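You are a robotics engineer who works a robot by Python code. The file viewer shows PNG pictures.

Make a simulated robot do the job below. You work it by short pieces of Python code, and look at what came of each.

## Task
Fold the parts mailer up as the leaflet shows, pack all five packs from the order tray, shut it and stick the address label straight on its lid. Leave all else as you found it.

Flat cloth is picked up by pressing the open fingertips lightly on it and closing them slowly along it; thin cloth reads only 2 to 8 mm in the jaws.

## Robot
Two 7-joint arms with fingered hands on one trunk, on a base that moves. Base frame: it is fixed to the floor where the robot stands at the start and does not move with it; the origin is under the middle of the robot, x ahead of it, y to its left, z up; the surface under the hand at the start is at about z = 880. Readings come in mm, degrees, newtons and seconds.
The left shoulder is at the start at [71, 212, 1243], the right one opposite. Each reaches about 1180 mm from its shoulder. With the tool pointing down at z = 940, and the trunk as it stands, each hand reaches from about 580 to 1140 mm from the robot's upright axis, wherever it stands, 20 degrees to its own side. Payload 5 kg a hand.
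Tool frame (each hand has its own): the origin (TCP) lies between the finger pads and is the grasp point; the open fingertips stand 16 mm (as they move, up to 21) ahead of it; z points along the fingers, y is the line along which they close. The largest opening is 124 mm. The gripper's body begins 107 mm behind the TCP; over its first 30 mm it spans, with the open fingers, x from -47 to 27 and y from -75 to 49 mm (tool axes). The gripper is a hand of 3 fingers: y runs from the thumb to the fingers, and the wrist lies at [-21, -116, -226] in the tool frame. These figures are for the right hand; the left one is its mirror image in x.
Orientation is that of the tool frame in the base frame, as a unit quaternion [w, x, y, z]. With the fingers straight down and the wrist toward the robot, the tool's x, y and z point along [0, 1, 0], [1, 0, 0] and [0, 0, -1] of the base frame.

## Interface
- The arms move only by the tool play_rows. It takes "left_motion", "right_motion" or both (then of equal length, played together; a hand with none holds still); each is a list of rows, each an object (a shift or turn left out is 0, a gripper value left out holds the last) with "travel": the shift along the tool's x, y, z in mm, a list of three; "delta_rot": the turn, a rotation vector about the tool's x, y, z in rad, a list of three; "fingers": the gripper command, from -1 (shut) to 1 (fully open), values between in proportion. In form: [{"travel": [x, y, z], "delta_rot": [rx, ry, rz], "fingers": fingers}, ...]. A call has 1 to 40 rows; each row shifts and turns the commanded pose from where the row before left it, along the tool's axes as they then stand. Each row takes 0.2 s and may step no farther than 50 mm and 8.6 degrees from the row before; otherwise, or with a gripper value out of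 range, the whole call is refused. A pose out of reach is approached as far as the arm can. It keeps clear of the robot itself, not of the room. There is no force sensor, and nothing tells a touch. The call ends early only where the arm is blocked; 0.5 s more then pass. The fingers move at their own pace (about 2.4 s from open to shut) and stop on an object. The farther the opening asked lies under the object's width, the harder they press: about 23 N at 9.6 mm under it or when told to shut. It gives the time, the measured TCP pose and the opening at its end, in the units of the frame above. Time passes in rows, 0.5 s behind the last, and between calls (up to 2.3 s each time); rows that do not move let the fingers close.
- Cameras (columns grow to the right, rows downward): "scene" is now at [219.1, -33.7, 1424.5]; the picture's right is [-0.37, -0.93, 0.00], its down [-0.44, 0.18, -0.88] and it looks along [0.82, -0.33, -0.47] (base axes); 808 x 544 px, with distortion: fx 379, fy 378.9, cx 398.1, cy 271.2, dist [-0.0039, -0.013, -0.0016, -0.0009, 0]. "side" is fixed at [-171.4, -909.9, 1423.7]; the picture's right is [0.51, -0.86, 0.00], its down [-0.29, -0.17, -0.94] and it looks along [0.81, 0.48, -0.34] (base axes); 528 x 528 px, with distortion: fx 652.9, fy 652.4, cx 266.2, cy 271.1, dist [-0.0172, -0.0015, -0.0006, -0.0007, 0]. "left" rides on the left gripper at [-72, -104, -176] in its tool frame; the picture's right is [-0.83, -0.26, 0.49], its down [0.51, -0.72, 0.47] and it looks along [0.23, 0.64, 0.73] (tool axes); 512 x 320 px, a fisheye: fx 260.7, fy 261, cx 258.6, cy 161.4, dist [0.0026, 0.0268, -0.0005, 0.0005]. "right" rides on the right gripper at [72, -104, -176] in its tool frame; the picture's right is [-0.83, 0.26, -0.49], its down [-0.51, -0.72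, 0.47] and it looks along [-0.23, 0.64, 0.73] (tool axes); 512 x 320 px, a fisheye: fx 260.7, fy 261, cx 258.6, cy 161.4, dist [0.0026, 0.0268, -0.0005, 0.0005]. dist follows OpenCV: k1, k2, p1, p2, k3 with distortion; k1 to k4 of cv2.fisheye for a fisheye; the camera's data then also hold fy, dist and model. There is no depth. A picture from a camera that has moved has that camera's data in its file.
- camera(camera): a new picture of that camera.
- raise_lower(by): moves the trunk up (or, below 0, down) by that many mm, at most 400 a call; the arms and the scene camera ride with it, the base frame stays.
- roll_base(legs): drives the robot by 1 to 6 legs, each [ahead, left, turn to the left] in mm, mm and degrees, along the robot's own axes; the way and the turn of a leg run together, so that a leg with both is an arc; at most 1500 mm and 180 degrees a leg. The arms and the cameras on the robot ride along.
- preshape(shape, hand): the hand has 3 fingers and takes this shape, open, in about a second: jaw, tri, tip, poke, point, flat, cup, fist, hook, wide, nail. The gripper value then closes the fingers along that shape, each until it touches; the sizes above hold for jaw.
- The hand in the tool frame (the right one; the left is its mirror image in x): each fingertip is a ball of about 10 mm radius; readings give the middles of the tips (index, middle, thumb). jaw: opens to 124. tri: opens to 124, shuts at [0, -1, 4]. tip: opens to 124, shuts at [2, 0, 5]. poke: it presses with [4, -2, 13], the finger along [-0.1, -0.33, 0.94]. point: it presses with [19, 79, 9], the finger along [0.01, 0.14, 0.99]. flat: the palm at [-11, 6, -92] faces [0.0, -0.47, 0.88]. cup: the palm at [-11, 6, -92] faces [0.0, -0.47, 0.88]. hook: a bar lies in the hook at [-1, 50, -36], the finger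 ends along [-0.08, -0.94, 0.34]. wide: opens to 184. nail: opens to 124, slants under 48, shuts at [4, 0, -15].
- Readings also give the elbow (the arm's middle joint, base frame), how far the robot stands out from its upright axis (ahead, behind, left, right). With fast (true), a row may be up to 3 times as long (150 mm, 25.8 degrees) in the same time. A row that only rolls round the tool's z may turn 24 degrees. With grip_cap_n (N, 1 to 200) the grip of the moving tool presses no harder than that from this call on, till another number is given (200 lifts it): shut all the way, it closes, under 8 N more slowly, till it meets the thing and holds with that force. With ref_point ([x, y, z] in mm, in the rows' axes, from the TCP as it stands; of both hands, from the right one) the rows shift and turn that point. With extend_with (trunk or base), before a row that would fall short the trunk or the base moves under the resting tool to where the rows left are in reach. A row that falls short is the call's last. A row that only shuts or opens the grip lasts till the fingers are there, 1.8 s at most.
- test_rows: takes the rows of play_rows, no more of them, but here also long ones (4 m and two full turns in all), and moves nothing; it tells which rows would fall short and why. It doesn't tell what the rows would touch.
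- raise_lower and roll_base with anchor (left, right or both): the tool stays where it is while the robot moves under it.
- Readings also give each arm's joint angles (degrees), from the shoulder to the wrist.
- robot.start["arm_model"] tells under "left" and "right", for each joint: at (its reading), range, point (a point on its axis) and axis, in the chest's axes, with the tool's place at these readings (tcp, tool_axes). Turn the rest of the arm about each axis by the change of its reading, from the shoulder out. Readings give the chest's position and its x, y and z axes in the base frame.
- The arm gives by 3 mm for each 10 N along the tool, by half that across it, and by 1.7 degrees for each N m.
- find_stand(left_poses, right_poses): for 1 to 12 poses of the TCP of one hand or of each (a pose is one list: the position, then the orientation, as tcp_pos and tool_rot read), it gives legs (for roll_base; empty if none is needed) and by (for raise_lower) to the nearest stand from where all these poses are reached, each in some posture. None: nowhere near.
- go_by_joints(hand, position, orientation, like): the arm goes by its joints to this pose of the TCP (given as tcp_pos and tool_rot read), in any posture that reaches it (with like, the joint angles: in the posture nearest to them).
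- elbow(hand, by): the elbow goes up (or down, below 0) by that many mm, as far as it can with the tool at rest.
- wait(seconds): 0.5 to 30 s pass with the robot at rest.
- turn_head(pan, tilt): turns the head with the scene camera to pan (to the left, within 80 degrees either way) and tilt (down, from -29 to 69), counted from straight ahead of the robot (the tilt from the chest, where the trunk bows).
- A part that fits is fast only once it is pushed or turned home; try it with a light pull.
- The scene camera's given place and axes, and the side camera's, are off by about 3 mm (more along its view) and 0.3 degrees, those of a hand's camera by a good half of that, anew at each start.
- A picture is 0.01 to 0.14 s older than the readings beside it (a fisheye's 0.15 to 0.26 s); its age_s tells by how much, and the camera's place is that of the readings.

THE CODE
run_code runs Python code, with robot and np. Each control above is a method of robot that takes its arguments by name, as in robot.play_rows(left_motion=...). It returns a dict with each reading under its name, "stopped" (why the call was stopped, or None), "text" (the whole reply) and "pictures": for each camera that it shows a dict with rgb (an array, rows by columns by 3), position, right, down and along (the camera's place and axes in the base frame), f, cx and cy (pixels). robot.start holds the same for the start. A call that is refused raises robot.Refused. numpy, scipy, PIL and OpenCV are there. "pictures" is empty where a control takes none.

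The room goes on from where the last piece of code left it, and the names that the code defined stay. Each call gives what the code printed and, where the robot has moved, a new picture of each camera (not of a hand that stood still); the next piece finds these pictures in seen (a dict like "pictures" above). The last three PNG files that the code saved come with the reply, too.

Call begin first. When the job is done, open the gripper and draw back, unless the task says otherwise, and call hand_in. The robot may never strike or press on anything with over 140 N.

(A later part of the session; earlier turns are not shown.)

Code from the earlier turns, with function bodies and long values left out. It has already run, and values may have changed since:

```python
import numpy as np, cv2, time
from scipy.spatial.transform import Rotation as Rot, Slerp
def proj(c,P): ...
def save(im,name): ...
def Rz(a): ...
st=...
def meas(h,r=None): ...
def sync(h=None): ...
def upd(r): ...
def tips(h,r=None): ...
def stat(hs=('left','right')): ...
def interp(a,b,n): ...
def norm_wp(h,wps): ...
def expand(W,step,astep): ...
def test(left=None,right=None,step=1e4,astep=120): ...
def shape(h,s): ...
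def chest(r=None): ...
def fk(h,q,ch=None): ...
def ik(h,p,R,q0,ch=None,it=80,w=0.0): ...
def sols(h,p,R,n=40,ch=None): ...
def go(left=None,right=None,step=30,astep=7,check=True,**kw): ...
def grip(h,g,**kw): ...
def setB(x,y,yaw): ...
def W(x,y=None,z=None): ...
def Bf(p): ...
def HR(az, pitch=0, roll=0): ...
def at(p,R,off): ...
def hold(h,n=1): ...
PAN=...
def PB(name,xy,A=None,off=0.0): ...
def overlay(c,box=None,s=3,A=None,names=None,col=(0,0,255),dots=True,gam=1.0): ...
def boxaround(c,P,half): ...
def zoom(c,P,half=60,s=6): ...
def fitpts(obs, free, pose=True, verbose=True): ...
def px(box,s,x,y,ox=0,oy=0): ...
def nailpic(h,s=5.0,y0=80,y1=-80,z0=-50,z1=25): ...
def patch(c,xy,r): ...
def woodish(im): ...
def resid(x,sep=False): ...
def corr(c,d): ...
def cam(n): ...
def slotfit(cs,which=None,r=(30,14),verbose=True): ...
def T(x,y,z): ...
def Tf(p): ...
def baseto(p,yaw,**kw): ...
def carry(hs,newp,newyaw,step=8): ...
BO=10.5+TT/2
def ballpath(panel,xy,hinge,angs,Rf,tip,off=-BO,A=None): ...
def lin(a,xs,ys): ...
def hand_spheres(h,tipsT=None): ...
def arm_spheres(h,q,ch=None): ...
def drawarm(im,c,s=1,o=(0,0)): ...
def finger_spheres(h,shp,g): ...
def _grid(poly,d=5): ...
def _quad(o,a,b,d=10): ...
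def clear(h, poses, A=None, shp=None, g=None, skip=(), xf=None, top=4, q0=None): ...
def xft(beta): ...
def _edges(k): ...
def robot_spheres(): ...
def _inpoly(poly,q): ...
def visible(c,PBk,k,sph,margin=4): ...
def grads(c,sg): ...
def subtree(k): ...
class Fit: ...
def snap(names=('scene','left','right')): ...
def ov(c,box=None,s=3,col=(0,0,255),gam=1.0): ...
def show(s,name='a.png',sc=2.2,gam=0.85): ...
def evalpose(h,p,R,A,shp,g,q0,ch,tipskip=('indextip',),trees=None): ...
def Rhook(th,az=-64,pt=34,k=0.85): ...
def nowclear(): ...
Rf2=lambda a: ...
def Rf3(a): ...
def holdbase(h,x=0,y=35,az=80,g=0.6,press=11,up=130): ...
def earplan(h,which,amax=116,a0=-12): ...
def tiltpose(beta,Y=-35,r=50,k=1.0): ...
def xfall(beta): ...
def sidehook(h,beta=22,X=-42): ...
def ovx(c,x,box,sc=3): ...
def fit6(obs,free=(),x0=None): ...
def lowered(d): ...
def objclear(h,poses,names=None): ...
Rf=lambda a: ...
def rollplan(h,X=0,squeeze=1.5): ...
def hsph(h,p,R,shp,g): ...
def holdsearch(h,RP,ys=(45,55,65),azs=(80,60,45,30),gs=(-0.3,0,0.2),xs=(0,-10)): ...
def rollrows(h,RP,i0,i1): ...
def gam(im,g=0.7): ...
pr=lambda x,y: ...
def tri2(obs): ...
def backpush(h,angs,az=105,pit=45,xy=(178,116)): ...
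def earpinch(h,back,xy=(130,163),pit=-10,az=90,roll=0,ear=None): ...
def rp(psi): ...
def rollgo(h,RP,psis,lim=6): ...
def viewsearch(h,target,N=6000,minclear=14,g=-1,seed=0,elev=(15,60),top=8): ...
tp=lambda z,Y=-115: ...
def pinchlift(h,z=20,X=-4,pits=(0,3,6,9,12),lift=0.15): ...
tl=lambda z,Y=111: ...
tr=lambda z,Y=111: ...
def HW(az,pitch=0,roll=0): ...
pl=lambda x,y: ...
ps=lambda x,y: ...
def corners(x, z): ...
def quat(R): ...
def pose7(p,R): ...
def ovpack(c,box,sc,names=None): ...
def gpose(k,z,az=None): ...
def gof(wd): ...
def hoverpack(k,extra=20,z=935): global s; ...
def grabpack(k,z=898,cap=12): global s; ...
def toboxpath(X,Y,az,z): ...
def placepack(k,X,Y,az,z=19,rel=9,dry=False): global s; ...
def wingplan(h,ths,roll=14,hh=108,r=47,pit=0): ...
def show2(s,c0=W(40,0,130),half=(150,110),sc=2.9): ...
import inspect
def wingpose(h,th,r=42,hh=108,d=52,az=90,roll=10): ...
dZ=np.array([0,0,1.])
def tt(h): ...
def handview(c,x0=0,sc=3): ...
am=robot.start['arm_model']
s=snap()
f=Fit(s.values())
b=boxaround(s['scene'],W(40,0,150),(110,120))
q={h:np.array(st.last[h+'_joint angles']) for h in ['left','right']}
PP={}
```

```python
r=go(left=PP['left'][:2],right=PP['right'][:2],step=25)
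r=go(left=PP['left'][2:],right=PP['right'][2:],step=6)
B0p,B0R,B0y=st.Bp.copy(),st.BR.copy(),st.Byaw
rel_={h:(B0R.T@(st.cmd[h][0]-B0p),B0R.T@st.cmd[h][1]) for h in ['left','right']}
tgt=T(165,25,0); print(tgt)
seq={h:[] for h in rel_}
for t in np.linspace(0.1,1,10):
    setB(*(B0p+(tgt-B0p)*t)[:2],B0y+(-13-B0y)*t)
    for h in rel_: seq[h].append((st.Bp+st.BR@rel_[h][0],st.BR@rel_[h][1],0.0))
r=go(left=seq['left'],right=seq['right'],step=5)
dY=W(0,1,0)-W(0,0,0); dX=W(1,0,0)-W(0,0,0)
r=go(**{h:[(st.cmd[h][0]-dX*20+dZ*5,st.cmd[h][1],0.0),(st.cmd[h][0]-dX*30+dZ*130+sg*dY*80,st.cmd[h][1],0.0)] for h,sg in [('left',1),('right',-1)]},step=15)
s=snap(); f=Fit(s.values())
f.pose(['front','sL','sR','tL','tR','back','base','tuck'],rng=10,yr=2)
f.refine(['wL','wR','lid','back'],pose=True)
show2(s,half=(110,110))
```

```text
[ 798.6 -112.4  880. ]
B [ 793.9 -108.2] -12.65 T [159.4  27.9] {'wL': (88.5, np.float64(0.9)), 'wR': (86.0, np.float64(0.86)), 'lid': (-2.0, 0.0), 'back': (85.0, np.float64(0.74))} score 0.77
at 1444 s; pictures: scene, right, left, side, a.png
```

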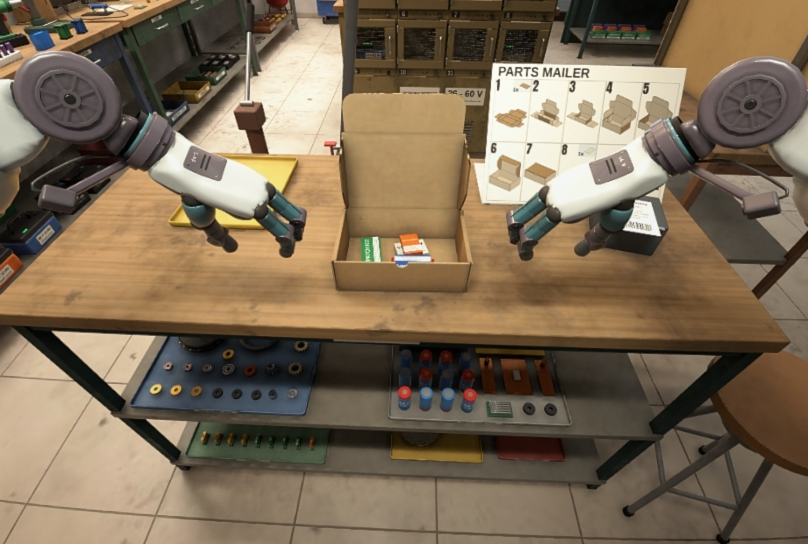

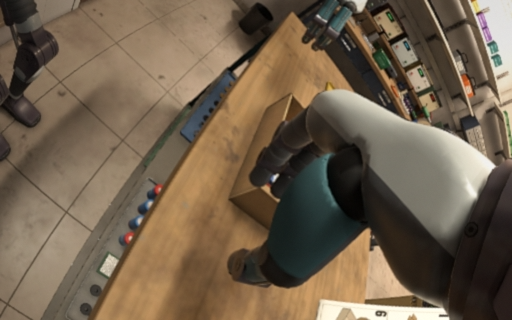

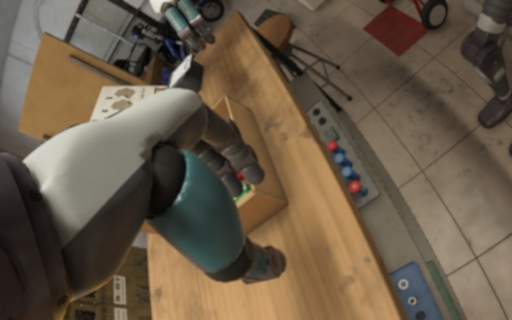

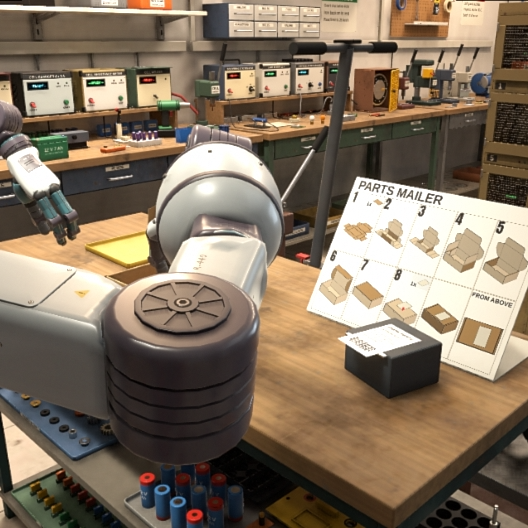

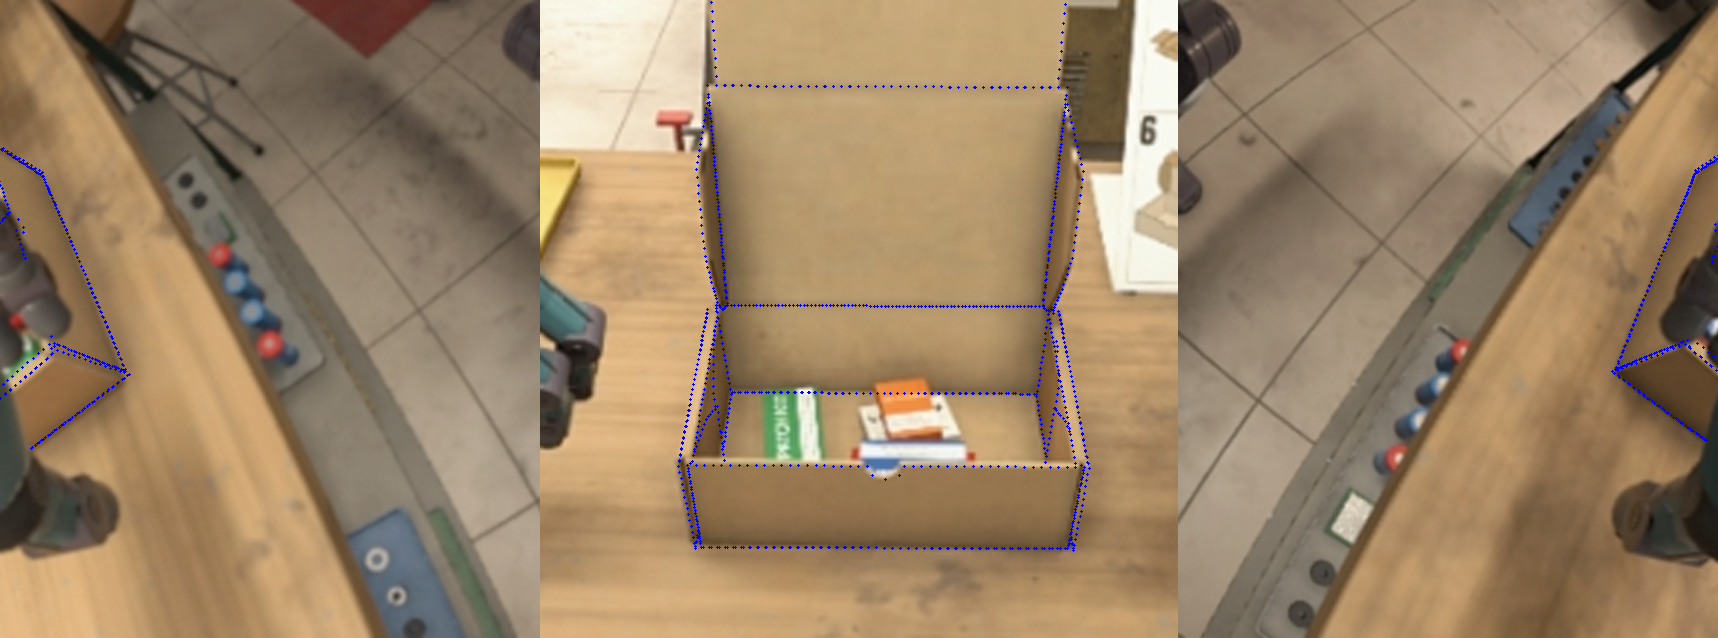

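```python
print(PAN['tR'],PAN['sR'])
for xy in PAN['tR'][3]: print(np.round(PB('tR',xy),1))
print(np.round(PB('lid',(150,0)),1),np.round(PB('lid',(300,0)),1),np.round(PB('tuck',(366,0)),1))
def holdpose(dz=0,Yb=-124.5,Xt=-60,Xi=27,roll=35,zc=84.5):
    d=Xi-Xt; g=(np.sqrt(d*d-81)-21)/62-1
    R=HR(0,0,roll)@Rz(0)
    th_=np.array([0,-(d-0.5)/2,3.]); ix=np.array([9,(d-0.5)/2,4.5]); v=ix-th_
    # rotate so that thumb->index is along tool y of the unrotated frame
    rot=Rot.align_vectors([[0,1,0]],[v/np.linalg.norm(v)])[0].as_matrix()
    R=R@rot
    return W(Xt,Yb,zc+dz)-R@th_,R,g
hp=holdpose()
print(np.round(Bf(hp[0]),1),hp[2])
for lid in [0,30,50,65,80,93]:
    clear('right',[hp[:2]],A={'lid':lid,'tuck':90 if lid>40 else 0,'wR':88},g=hp[2],top=6)
objclear('right',[hp[:2]])
def tuckpose(th,lam,beta,r=54,Y=25,back=None):
    A={'lid':L0+lam,'tuck':th}
    if back is not None: A['back']=back
    R=HR(0,beta,0); return at(W(PB('tuck',(300+r,Y),A)),R,[0,0,4.]),R
L0=-2
TK=[(0,0,-7),(7,7,12),(15,14,32),(25,15,42),(35,15,50),(45,15,57),(55,15,63),(65,15,68),(75,15,73),(83,15,77),(90,15,80)]
TP_=[tuckpose(*k) for k in TK]
for k,(p,R) in zip(TK,TP_):
    print(k,np.round(Bf(p),1),end=' '); clear('left',[(p,R)],A={'lid':L0+k[1],'tuck':k[0]},g=-1,skip=('tuck',))
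p0,R0=TP_[0]
wl=[(W(-40,150,330),HR(-45,0,5),-0.2),(p0-R0[:,2]*50,R0,-0.2),(p0,R0,-0.2)]+[(p,R,-1) for p,R in TP_[1:]]
print(test(left=wl))
print(test(right=[(hp[0]+dZ*70-dY*40,hp[1],hp[2]),hp]))
```

```text
('sR', (0, -193.5), (-1, 0, 0), [(-74, -193.5), (-74, -201), (74, -201), (74, -193.5)]) ('base', (0, -120.5), (-1, 0, 0), [(-78, -120.5), (-78, -193.5), (78, -193.5), (78, -120.5)])
[ -74.  -119.9   74.2]
[ -74.  -112.4   74.3]
[  74.  -112.4   74.3]
[  74.  -119.9   74.2]
[82.9  0.  74.5] [101.2   0.  223.4] [109.2   0.  288.9]
[ -17.  -130.3   85. ] 0.05698759050218949
right clear: [('indextip/tR', -1, 0), ('indextip/sR', -1, 0), ('thumbtip/sR', 0, 0), ('thumbtip/tR', 0, 0), ('indextip/iR', 4, 0), ('thumbtip/iR', 4, 0)]
right clear: [('indextip/tR', -1, 0), ('indextip/sR', -1, 0), ('thumbtip/sR', 0, 0), ('thumbtip/tR', 0, 0), ('indextip/wR', 3, 0), ('indextip/iR', 4, 0)]
right clear: [('indextip/tR', -1, 0), ('indextip/sR', -1, 0), ('thumbtip/sR', 0, 0), ('thumbtip/tR', 0, 0), ('indextip/wR', 3, 0), ('indextip/iR', 4, 0)]
right clear: [('indextip/tR', -1, 0), ('indextip/sR', -1, 0), ('thumbtip/sR', 0, 0), ('thumbtip/tR', 0, 0), ('thumbtip/wR', 3, 0), ('indextip/wR', 3, 0)]
right clear: [('indextip/tR', -1, 0), ('indextip/sR', -1, 0), ('thumbtip/sR', 0, 0), ('thumbtip/tR', 0, 0), ('indextip/wR', 4, 0), ('thumbtip/wR', 4, 0)]
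right clear: [('indextip/tR', -1, 0), ('indextip/sR', -1, 0), ('thumbtip/sR', 0, 0), ('thumbtip/tR', 0, 0), ('indextip/iR', 4, 0), ('thumbtip/wR', 4, 0)]
right {'leaflet': (187, 'middle1', 0), 'disp': (188, 'palm', 0), 'table(arm)': (191, 'fore', 0)}
(0, 0, -7) [108.3  25.  280.9] left clear: [('middletip/tuck', -2, 0), ('indextip/tuck', -2, 0), ('thumbtip/tuck', -1, 0), ('index1/tuck', 5, 0)]
(7, 7, 12) [ 75.5  25.  282. ] left clear: [('middletip/tuck', -2, 0), ('indextip/tuck', -2, 0), ('thumbtip/tuck', -1, 0), ('index1/tuck', 4, 0)]
(15, 14, 32) [ 42.3  25.  276.8] left clear: [('middletip/tuck', -2, 0), ('indextip/tuck', -2, 0), ('thumbtip/tuck', -1, 0), ('index1/tuck', 3, 0)]
(25, 15, 42) [ 29.9  25.  271.3] left clear: [('middletip/tuck', -2, 0), ('indextip/tuck', -2, 0), ('thumbtip/tuck', -1, 0), ('index1/tuck', 4, 0)]
(35, 15, 50) [ 22.1  25.  265.1] left clear: [('middletip/tuck', -2, 0), ('indextip/tuck', -2, 0), ('thumbtip/tuck', -1, 0), ('index1/tuck', 4, 0)]
(45, 15, 57) [ 15.5  25.  257.7] left clear: [('middletip/tuck', -2, 0), ('indextip/tuck', -2, 0), ('thumbtip/tuck', -1, 0), ('index1/tuck', 5, 0)]
(55, 15, 63) [ 10.4  25.  249.3] left clear: [('middletip/tuck', -2, 0), ('indextip/tuck', -2, 0), ('thumbtip/tuck', -1, 0), ('index1/tuck', 5, 0)]
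(65, 15, 68) [  6.7  25.  240.3] left clear: [('middletip/tuck', -2, 0), ('indextip/tuck', -2, 0), ('thumbtip/tuck', -1, 0), ('index1/tuck', 6, 0)]
(75, 15, 73) [  4.6  25.  230.8] left clear: [('middletip/tuck', -2, 0), ('indextip/tuck', -2, 0), ('thumbtip/tuck', -1, 0), ('index1/tuck', 7, 0)]
(83, 15, 77) [  4.1  25.  223. ] left clear: [('middletip/tuck', -2, 0), ('indextip/tuck', -2, 0), ('thumbtip/tuck', -1, 0), ('index1/tuck', 7, 0)]
(90, 15, 80) [  4.6  25.  216.2] left clear: [('middletip/tuck', -3, 0), ('indextip/tuck', -2, 0), ('thumbtip/tuck', -1, 0), ('index1/tuck', 7, 0)]
every row is in reach
left fingertips at the last pose, as now bent (base frame): [[814.0, -96.0, 1137.0], [820.0, -72.0, 1136.0], [801.0, -84.0, 1056.0]]
every row is in reach
right fingertips at the last pose, as now bent (base frame): [[790.0, -234.0, 964.0], [784.0, -252.0, 951.0], [710.0, -215.0, 964.0]]
at 1444 s; pictures: scene, side
```

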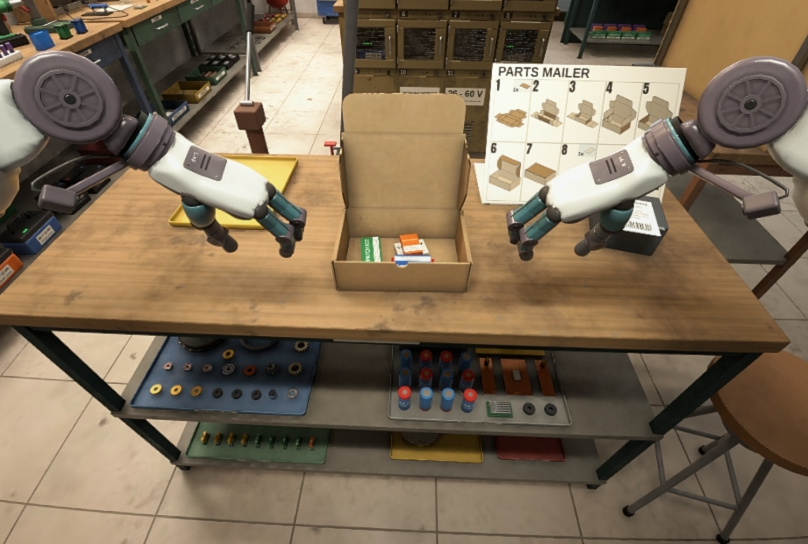

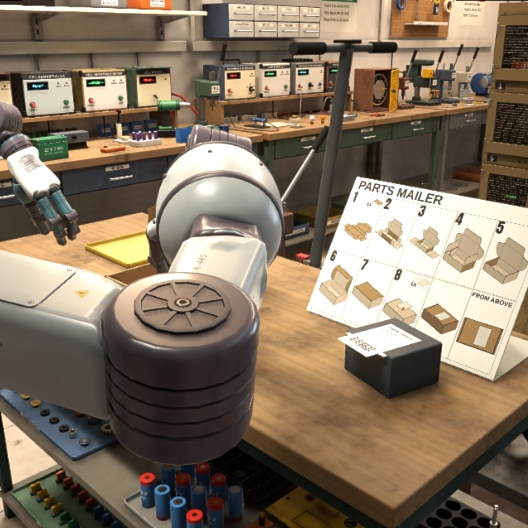

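```python
wr=[(hp[0]+dZ*60-dY*50,hp[1],hp[2]),(hp[0]+dZ*10,hp[1],hp[2])]
wl=[(W(-60,190,320),HR(-45,0,5),-0.2),(p0-R0[:,2]*55,R0,-0.2),(p0-R0[:,2]*30,R0,-0.2)]
def pathclear(h,wps,n=8,**kw):
    P=[]; a=st.cmd[h]
    for w in wps: P+=interp(a,w[:2],n); a=w[:2]
    clear(h,P,g=wps[-1][2],**kw); objclear(h,P)
pathclear('right',wr); pathclear('left',wl)
```

```text
right clear: [('indextip/tR', 8, 15), ('indextip/sR', 8, 15), ('thumbtip/sR', 9, 15), ('thumbtip/tR', 9, 15)]
right {'leaflet': (192, 'middle1', 15), 'disp': (179, 'middle0', 7), 'table(arm)': (200, 'fore', 15)}
left clear: [('indextip/tuck', 24, 13), ('middletip/tuck', 24, 13), ('thumbtip/tuck', 28, 23), ('index1/tuck', 32, 13)]
left {'leaflet': (279, 'index1', 23), 'disp': (468, 'indextip', 23), 'table(arm)': (325, 'fore', 0)}
at 1444 s; pictures: none, as the robot has not moved
```

```python
r=go(right=wr,step=25); r=go(left=wl,step=25)
s=snap(); f=Fit(s.values())
f.refine(['wL','wR','lid','tuck','back'],pose=True)
def show3(s,c0=W(20,0,150),half=(110,115),sc=2.8):
    b=boxaround(s['scene'],c0,half); m=ov(s['scene'],b,sc,gam=0.85)[:640]
    l=ov(s['left'],(100,0,440,320),2,gam=0.85); r=ov(s['right'],(40,0,370,320),2,gam=0.85)
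    hh=min(m.shape[0],640); save(np.hstack([l[:hh],m[:hh],r[:hh]]),'a.png')
show3(s)
for h in ['left','right']: print(h, np.round([Bf(t) for t in tips(h)],1))
```

```text
B [ 795.4 -109.2] -13.35 T [161.1  27.3] {'wL': (92.5, np.float64(0.88)), 'wR': (89.0, np.float64(0.75)), 'lid': (-1.0, 0.0), 'tuck': (1.5, np.float64(0.68)), 'back': (85.0, np.float64(0.58))} score 0.75
left [[143.5  18.7 303. ]
 [144.3  43.4 303.2]
 [ 74.   26.6 314.2]]
right [[  27.1 -121.    95.6]
 [  24.4 -139.5   82. ]
 [ -58.3 -121.3   95.2]]
at 1453 s; pictures: scene, right, left, side, a.png
```

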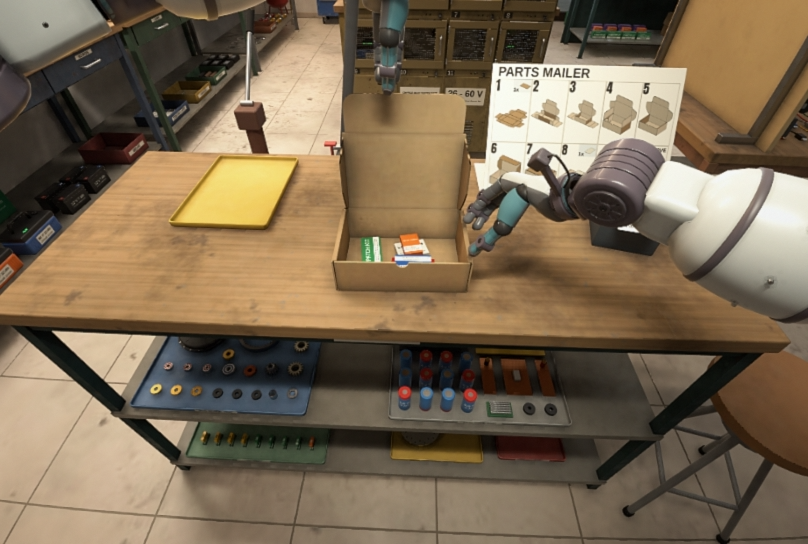

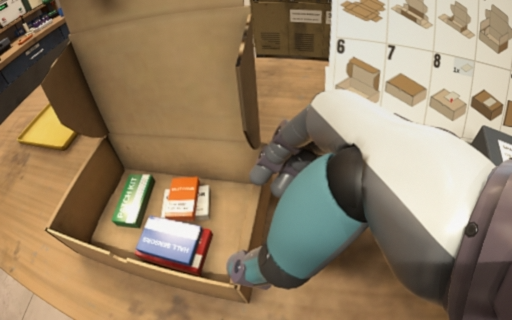

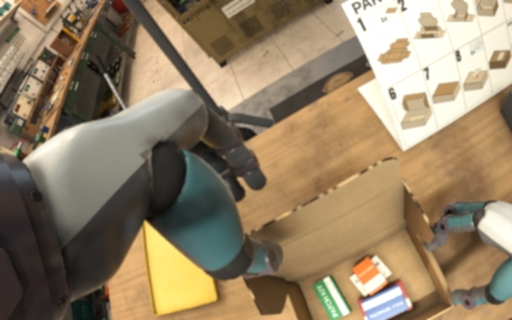

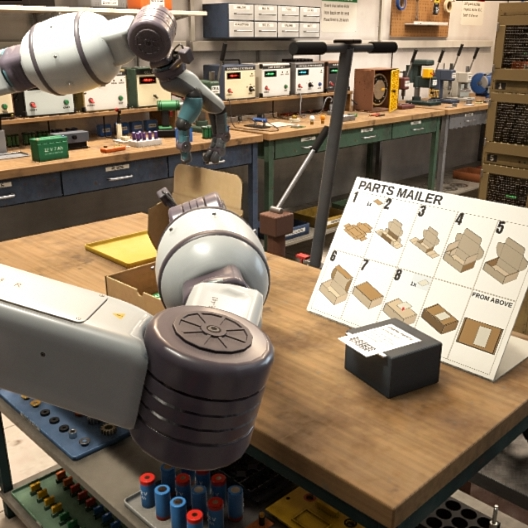

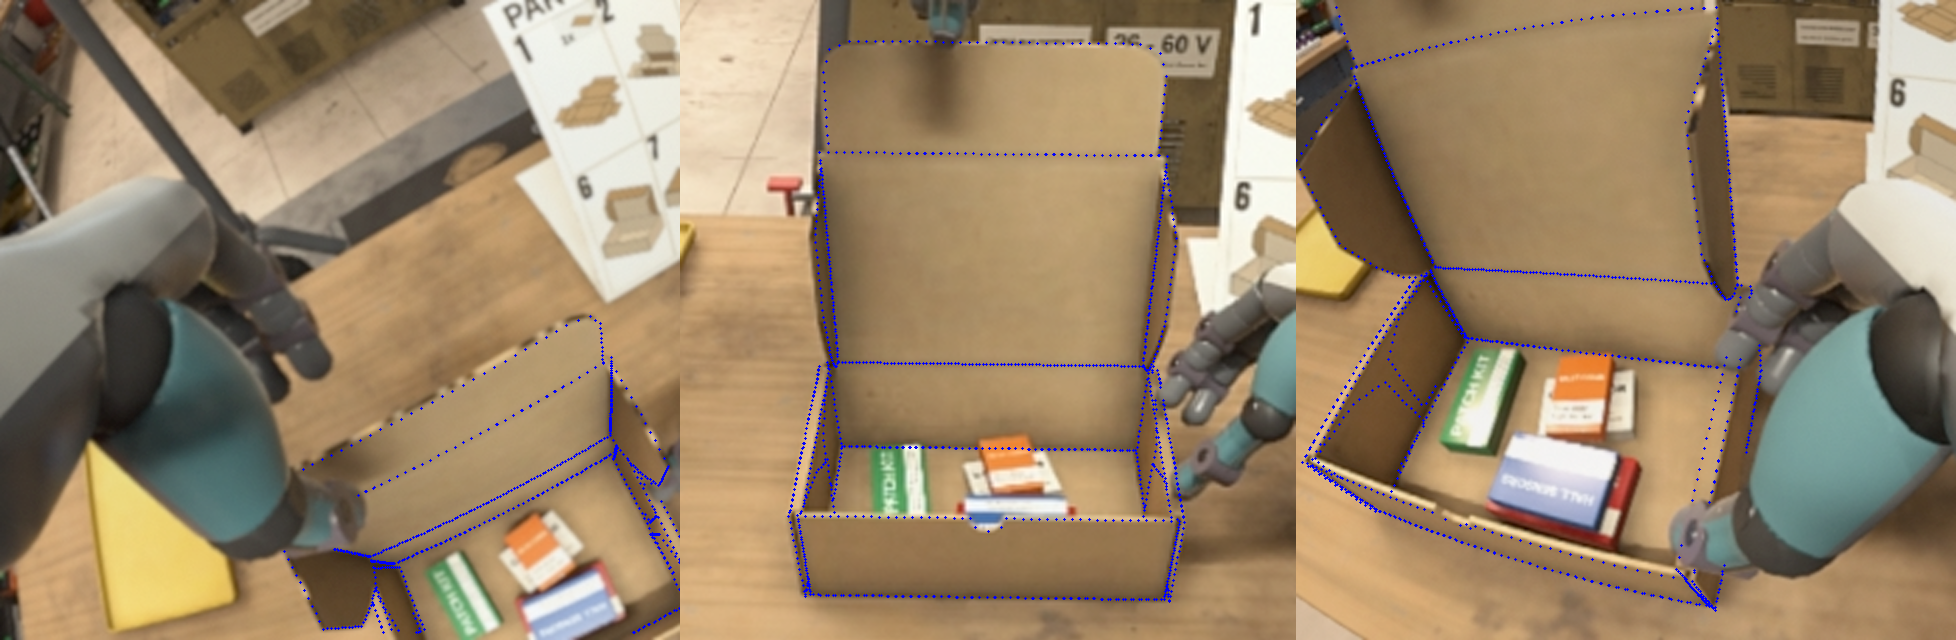

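```python
def marks(c,pts,box,sc,g=0.85,model=True):
    im=ov(c,box,sc,gam=g).copy() if model else cv2.resize(c['rgb'][box[1]:box[3],box[0]:box[2]],None,fx=sc,fy=sc,interpolation=cv2.INTER_CUBIC)
    for P in pts:
        u=proj(c,np.array([P]))[0]; d=np.linalg.norm(P-c['position']); rr=10.5/d*c['f']*sc
        cv2.circle(im,(int((u[0]+0.5-box[0])*sc),int((u[1]+0.5-box[1])*sc)),int(rr),(255,0,0),1)
    return im
a=marks(s['right'],tips('right'),(200,110,320,310),4.5)
b=marks(s['scene'],tips('right'),(440,190,520,300),8.2)
c=marks(s['left'],tips('right'),(400,195,500,320),7.2)
hh=min(x.shape[0] for x in (a,b,c)); save(np.hstack([a[:hh],b[:hh],c[:hh]]),'a.png')
```

```text
at 1453 s; pictures: a.png
```

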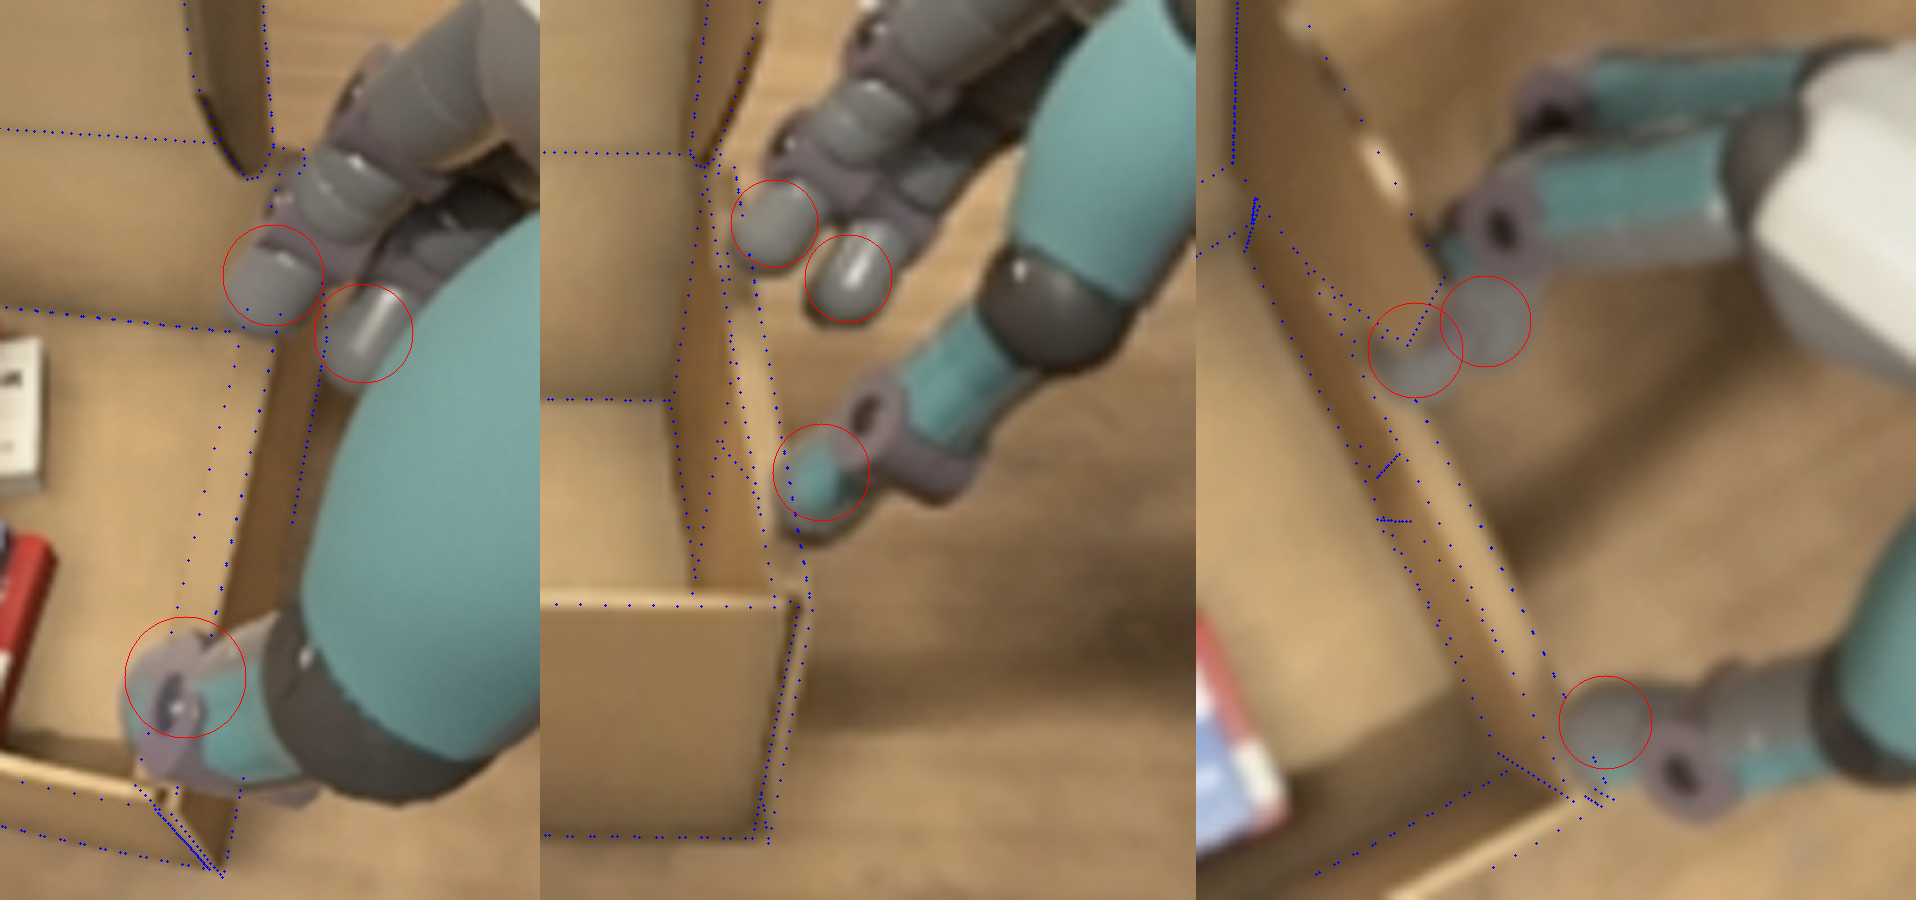

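```python
st.A.update(front=90.5,wL=89,wR=87,lid=-1.5,tuck=1)
dY=W(0,1,0)-W(0,0,0); dX=W(1,0,0)-W(0,0,0)
hp=holdpose(Yb=-123.5)
r=go(right=[(hp[0]+dZ*4,hp[1],hp[2]),(hp[0]-dZ*4.5,hp[1],hp[2])],step=2.5)
def err(h):
    p,R=meas(h); e=st.BR.T@(p-st.cmd[h][0]); a=np.degrees(Rot.from_matrix(R@st.cmd[h][1].T).as_rotvec())@st.BR
    print(h,'err',np.round(e,1),'rot',np.round(a,1),'tips',np.round([Bf(t) for t in tips(h)],1).tolist(),'open',st.last[h+'_opening'])
err('right')
s=snap(); f=Fit(s.values()); f.refine(['wL','wR','lid','tuck','back'],pose=True)
err('right')
a=marks(s['right'],tips('right'),(200,110,320,310),4.5)
b=marks(s['scene'],tips('right'),(440,190,520,300),8.2)
c=marks(s['left'],tips('right'),(400,195,500,320),7.2)
hh=min(x.shape[0] for x in (a,b,c)); save(np.hstack([a[:hh],b[:hh],c[:hh]]),'a.png')
```

```text
right err [ 1.6 -0.6  6. ] rot [ 0.3  0.5 -0. ] tips [[27.4, -124.4, 85.1], [24.3, -142.8, 71.5], [-57.8, -122.0, 87.1]] open 64.6
B [ 795.4 -107.2] -13.0 T [160.6  29.2] {'wL': (93.5, np.float64(0.89)), 'wR': (88.5, np.float64(0.78)), 'lid': (-1.5, 0.0), 'tuck': (2.0, np.float64(0.65)), 'back': (85.0, np.float64(0.56))} score 0.75
right err [ 1.6 -0.6  6. ] rot [ 0.3  0.5 -0. ] tips [[27.1, -126.6, 85.1], [23.9, -144.9, 71.5], [-58.1, -123.6, 87.1]] open 64.6
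at 1455 s; pictures: scene, right, side, a.png
```

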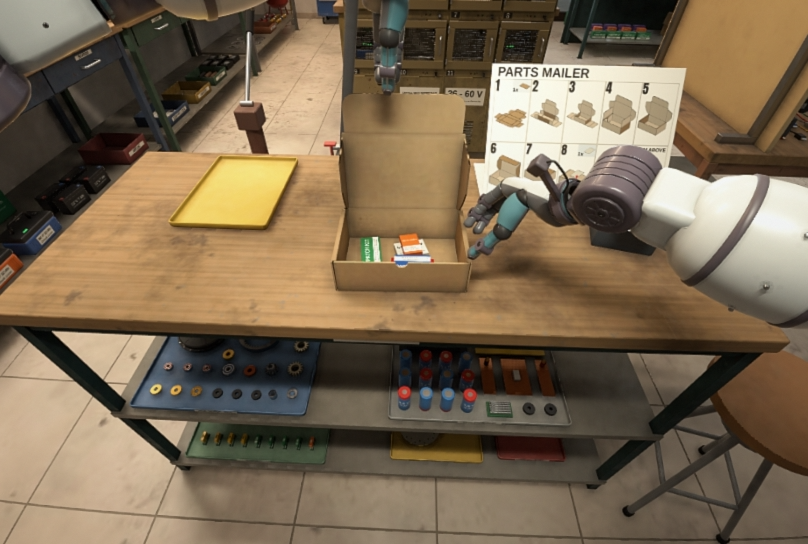

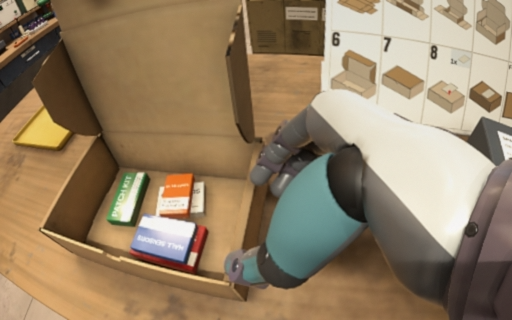

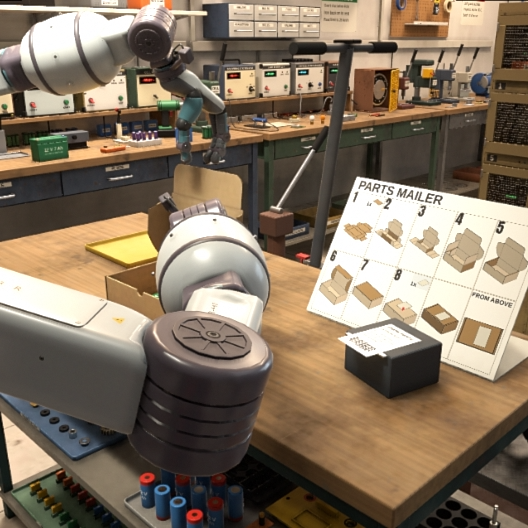

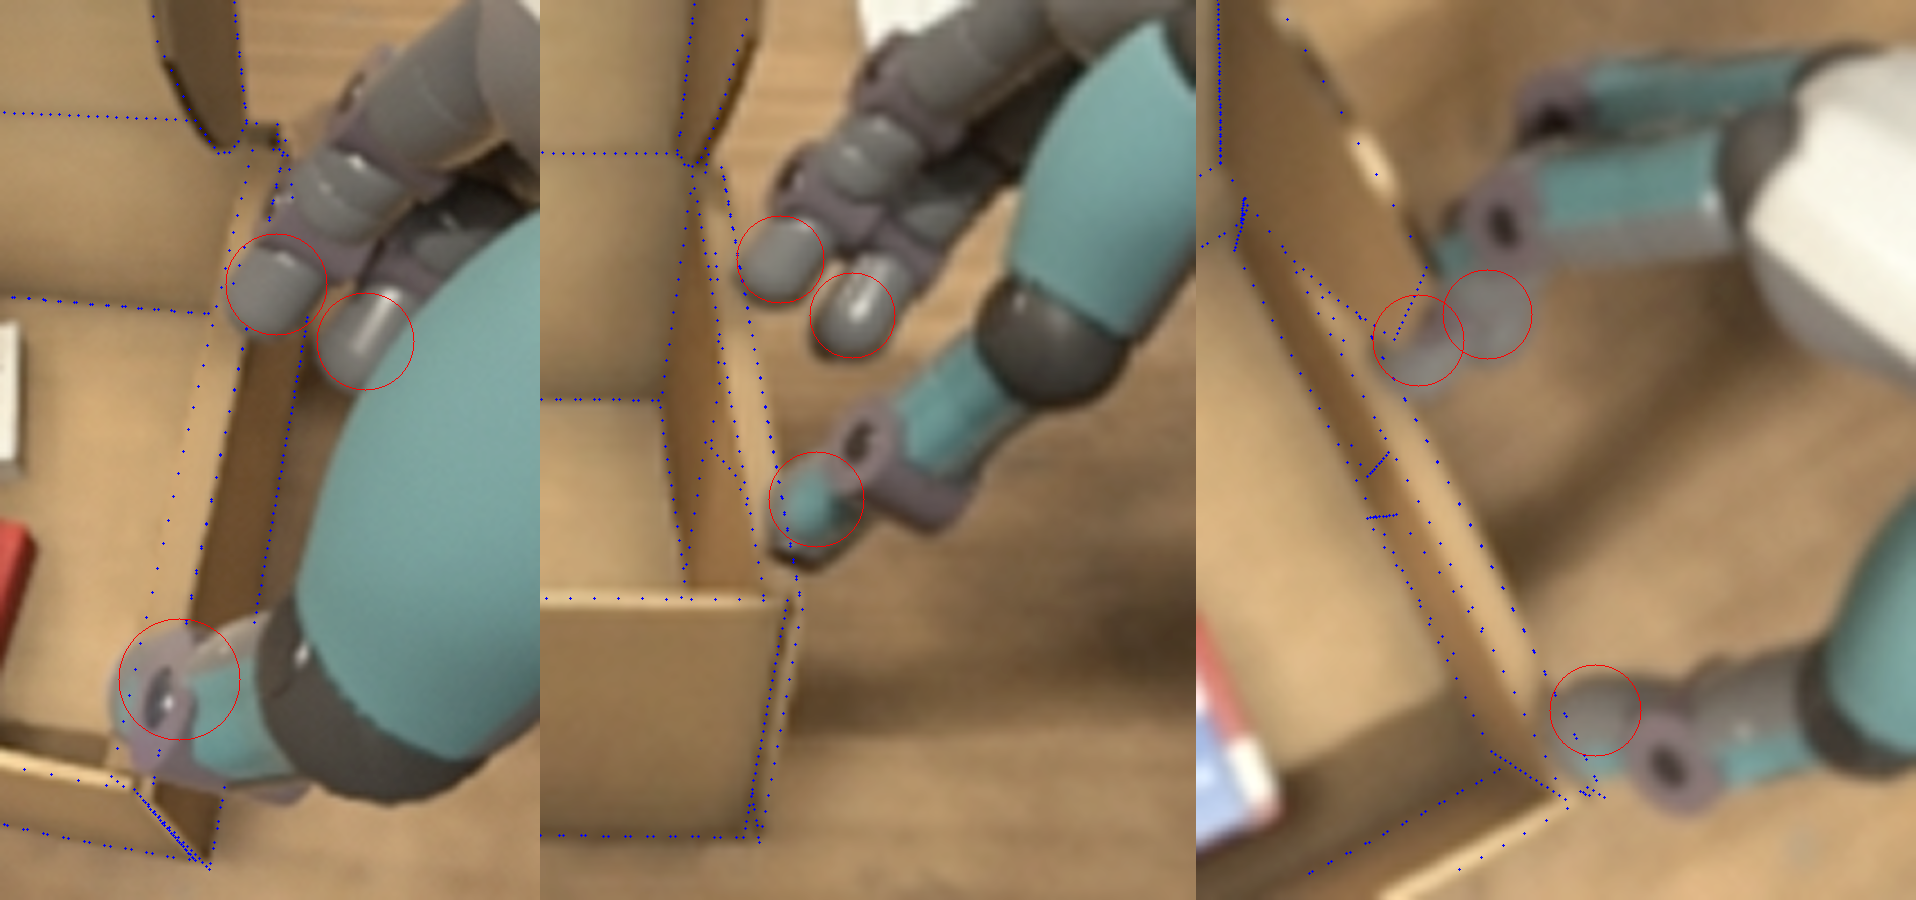

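```python
def rotabout(h,c,rv,shift=(0,0,0)):
    p,R=st.cmd[h]; Q=Rot.from_rotvec(st.BR@np.radians(rv)).as_matrix()
    return c+Q@(p-c)+st.BR@np.array(shift,float),Q@R
c=tips('right')[2]
p,R=rotabout('right',c,[0,2.6,1.5],(0,0,1.5))
r=go(right=[(p,R,hp[2])],astep=1.2); err('right')
HOLD=(p,R,hp[2])
L0=-1.5
p0,R0=tuckpose(1,0,-6)
r=go(left=[(p0,R0,-0.35)],step=8); err('left')
s=snap(); f=Fit(s.values()); f.refine(['lid','tuck'],pose=True); err('left'); err('right')
print(np.round(PB('tuck',(354,25)),1))
show3(s)
```

```text
right err [ 0.6 -1.   4.7] rot [ 0.1 -1.1 -0.3] tips [[26.3, -125.0, 83.4], [22.7, -143.4, 69.3], [-61.1, -126.1, 85.2]] open 64.9
left err [ 0.7 -1.4  1.6] rot [ 0.1 -0.2  0.3] tips [[135.2, 16.4, 274.5], [134.9, 39.7, 275.6], [74.9, 23.9, 283.1]] open 40.2
B [ 794.4 -107.2] -13.52 T [159.6  28.9] {'lid': (-1.5, 0.0), 'tuck': (2.0, np.float64(0.7))} score 0.76
left err [ 0.7 -1.4  1.6] rot [ 0.1 -0.2  0.3] tips [[136.0, 17.9, 274.5], [135.5, 41.2, 275.6], [75.7, 24.8, 283.1]] open 40.2
right err [ 0.6 -0.8  5. ] rot [ 0.2 -1.2 -0.2] tips [[27.8, -124.3, 83.5], [25.0, -142.7, 69.7], [-59.0, -126.3, 85.4]] open 64.6
[104.1  25.  277.3]
at 1457 s; pictures: scene, left, side, a.png
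```

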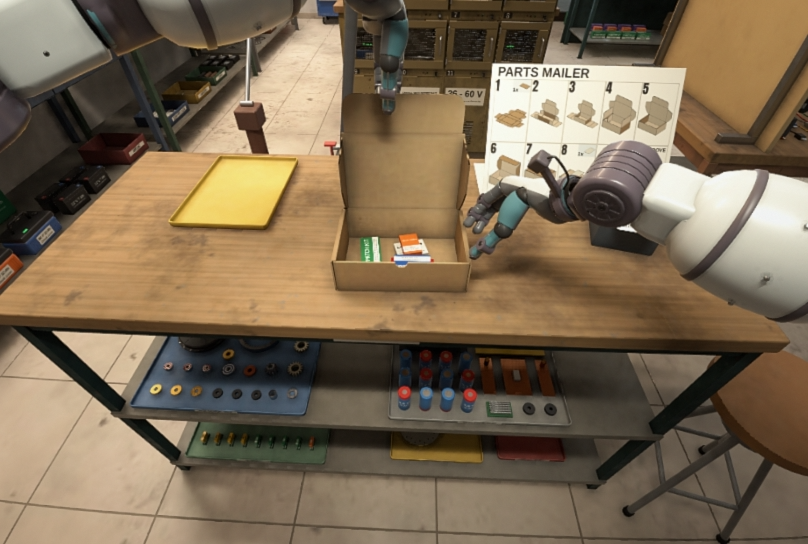

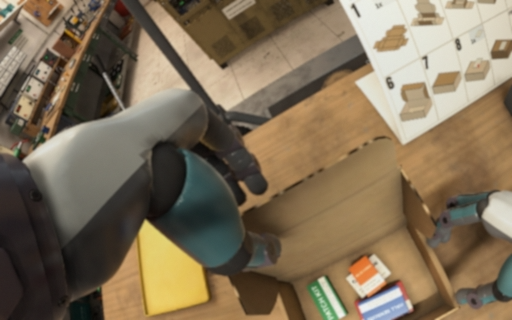

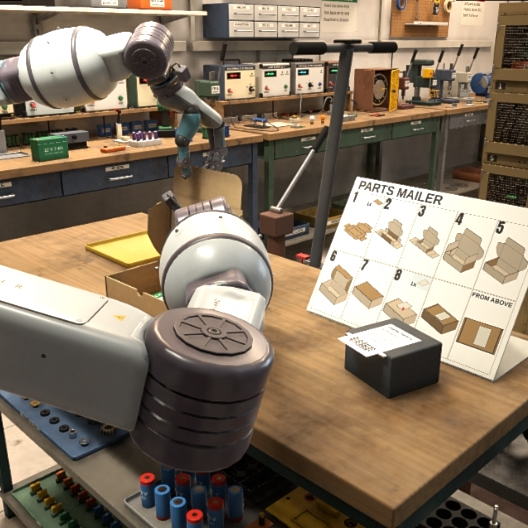

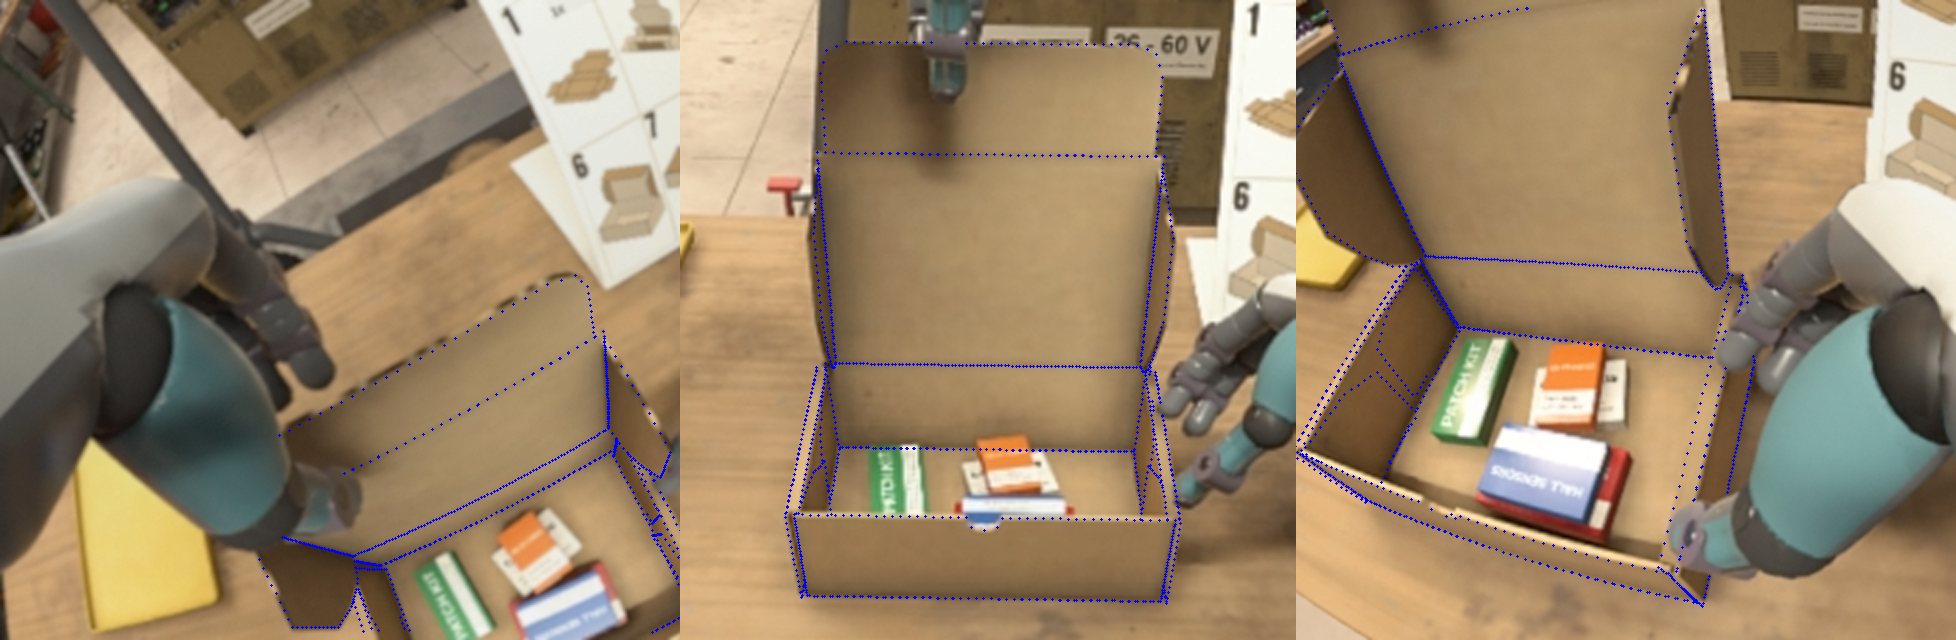

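```python
p0,R0=tuckpose(2,0,-5)
r=go(left=[(p0,R0,-0.35)]); r=grip('left',-1); hold('left',2); err('left')
TK=[(8,6,12),(15,13,30),(25,15,42),(35,15,50),(45,15,57),(55,15,63),(65,15,68),(75,15,73),(83,15,77),(90,15,80)]
TP_=[tuckpose(*k) for k in TK]
r=go(left=[(p,R,-1) for p,R in TP_[:4]],step=7,astep=4); err('left'); err('right')
st.A.update(lid=L0+15,tuck=35)
s=snap(); f=Fit(s.values()); f.refine(['lid','tuck','back'],pose=True)
show3(s)
```

```text
left err [0.4 0.7 0.5] rot [ 0.3 -0.2  0. ] tips [[110.8, 17.0, 278.0], [111.3, 40.8, 275.7], [93.8, 24.9, 280.0]] open 0.0
left err [-1.1  3.3  6.9] rot [-0.  -0.2  0.2] tips [[29.2, 19.5, 275.2], [28.0, 43.1, 273.8], [14.8, 28.8, 262.7]] open 0.0
right err [ 0.9 -0.6  5.9] rot [ 0.2 -0.7 -0.6] tips [[28.8, -124.6, 82.7], [25.1, -142.7, 70.2], [-57.1, -126.1, 87.2]] open 65.8
B [ 791.9 -104.2] -11.08 T [156.4  31.2] {'lid': (14.5, 0.0), 'tuck': (43.5, np.float64(0.35)), 'back': (87.0, np.float64(0.8))} score 0.67
at 1464 s; pictures: scene, left, side, a.png
```

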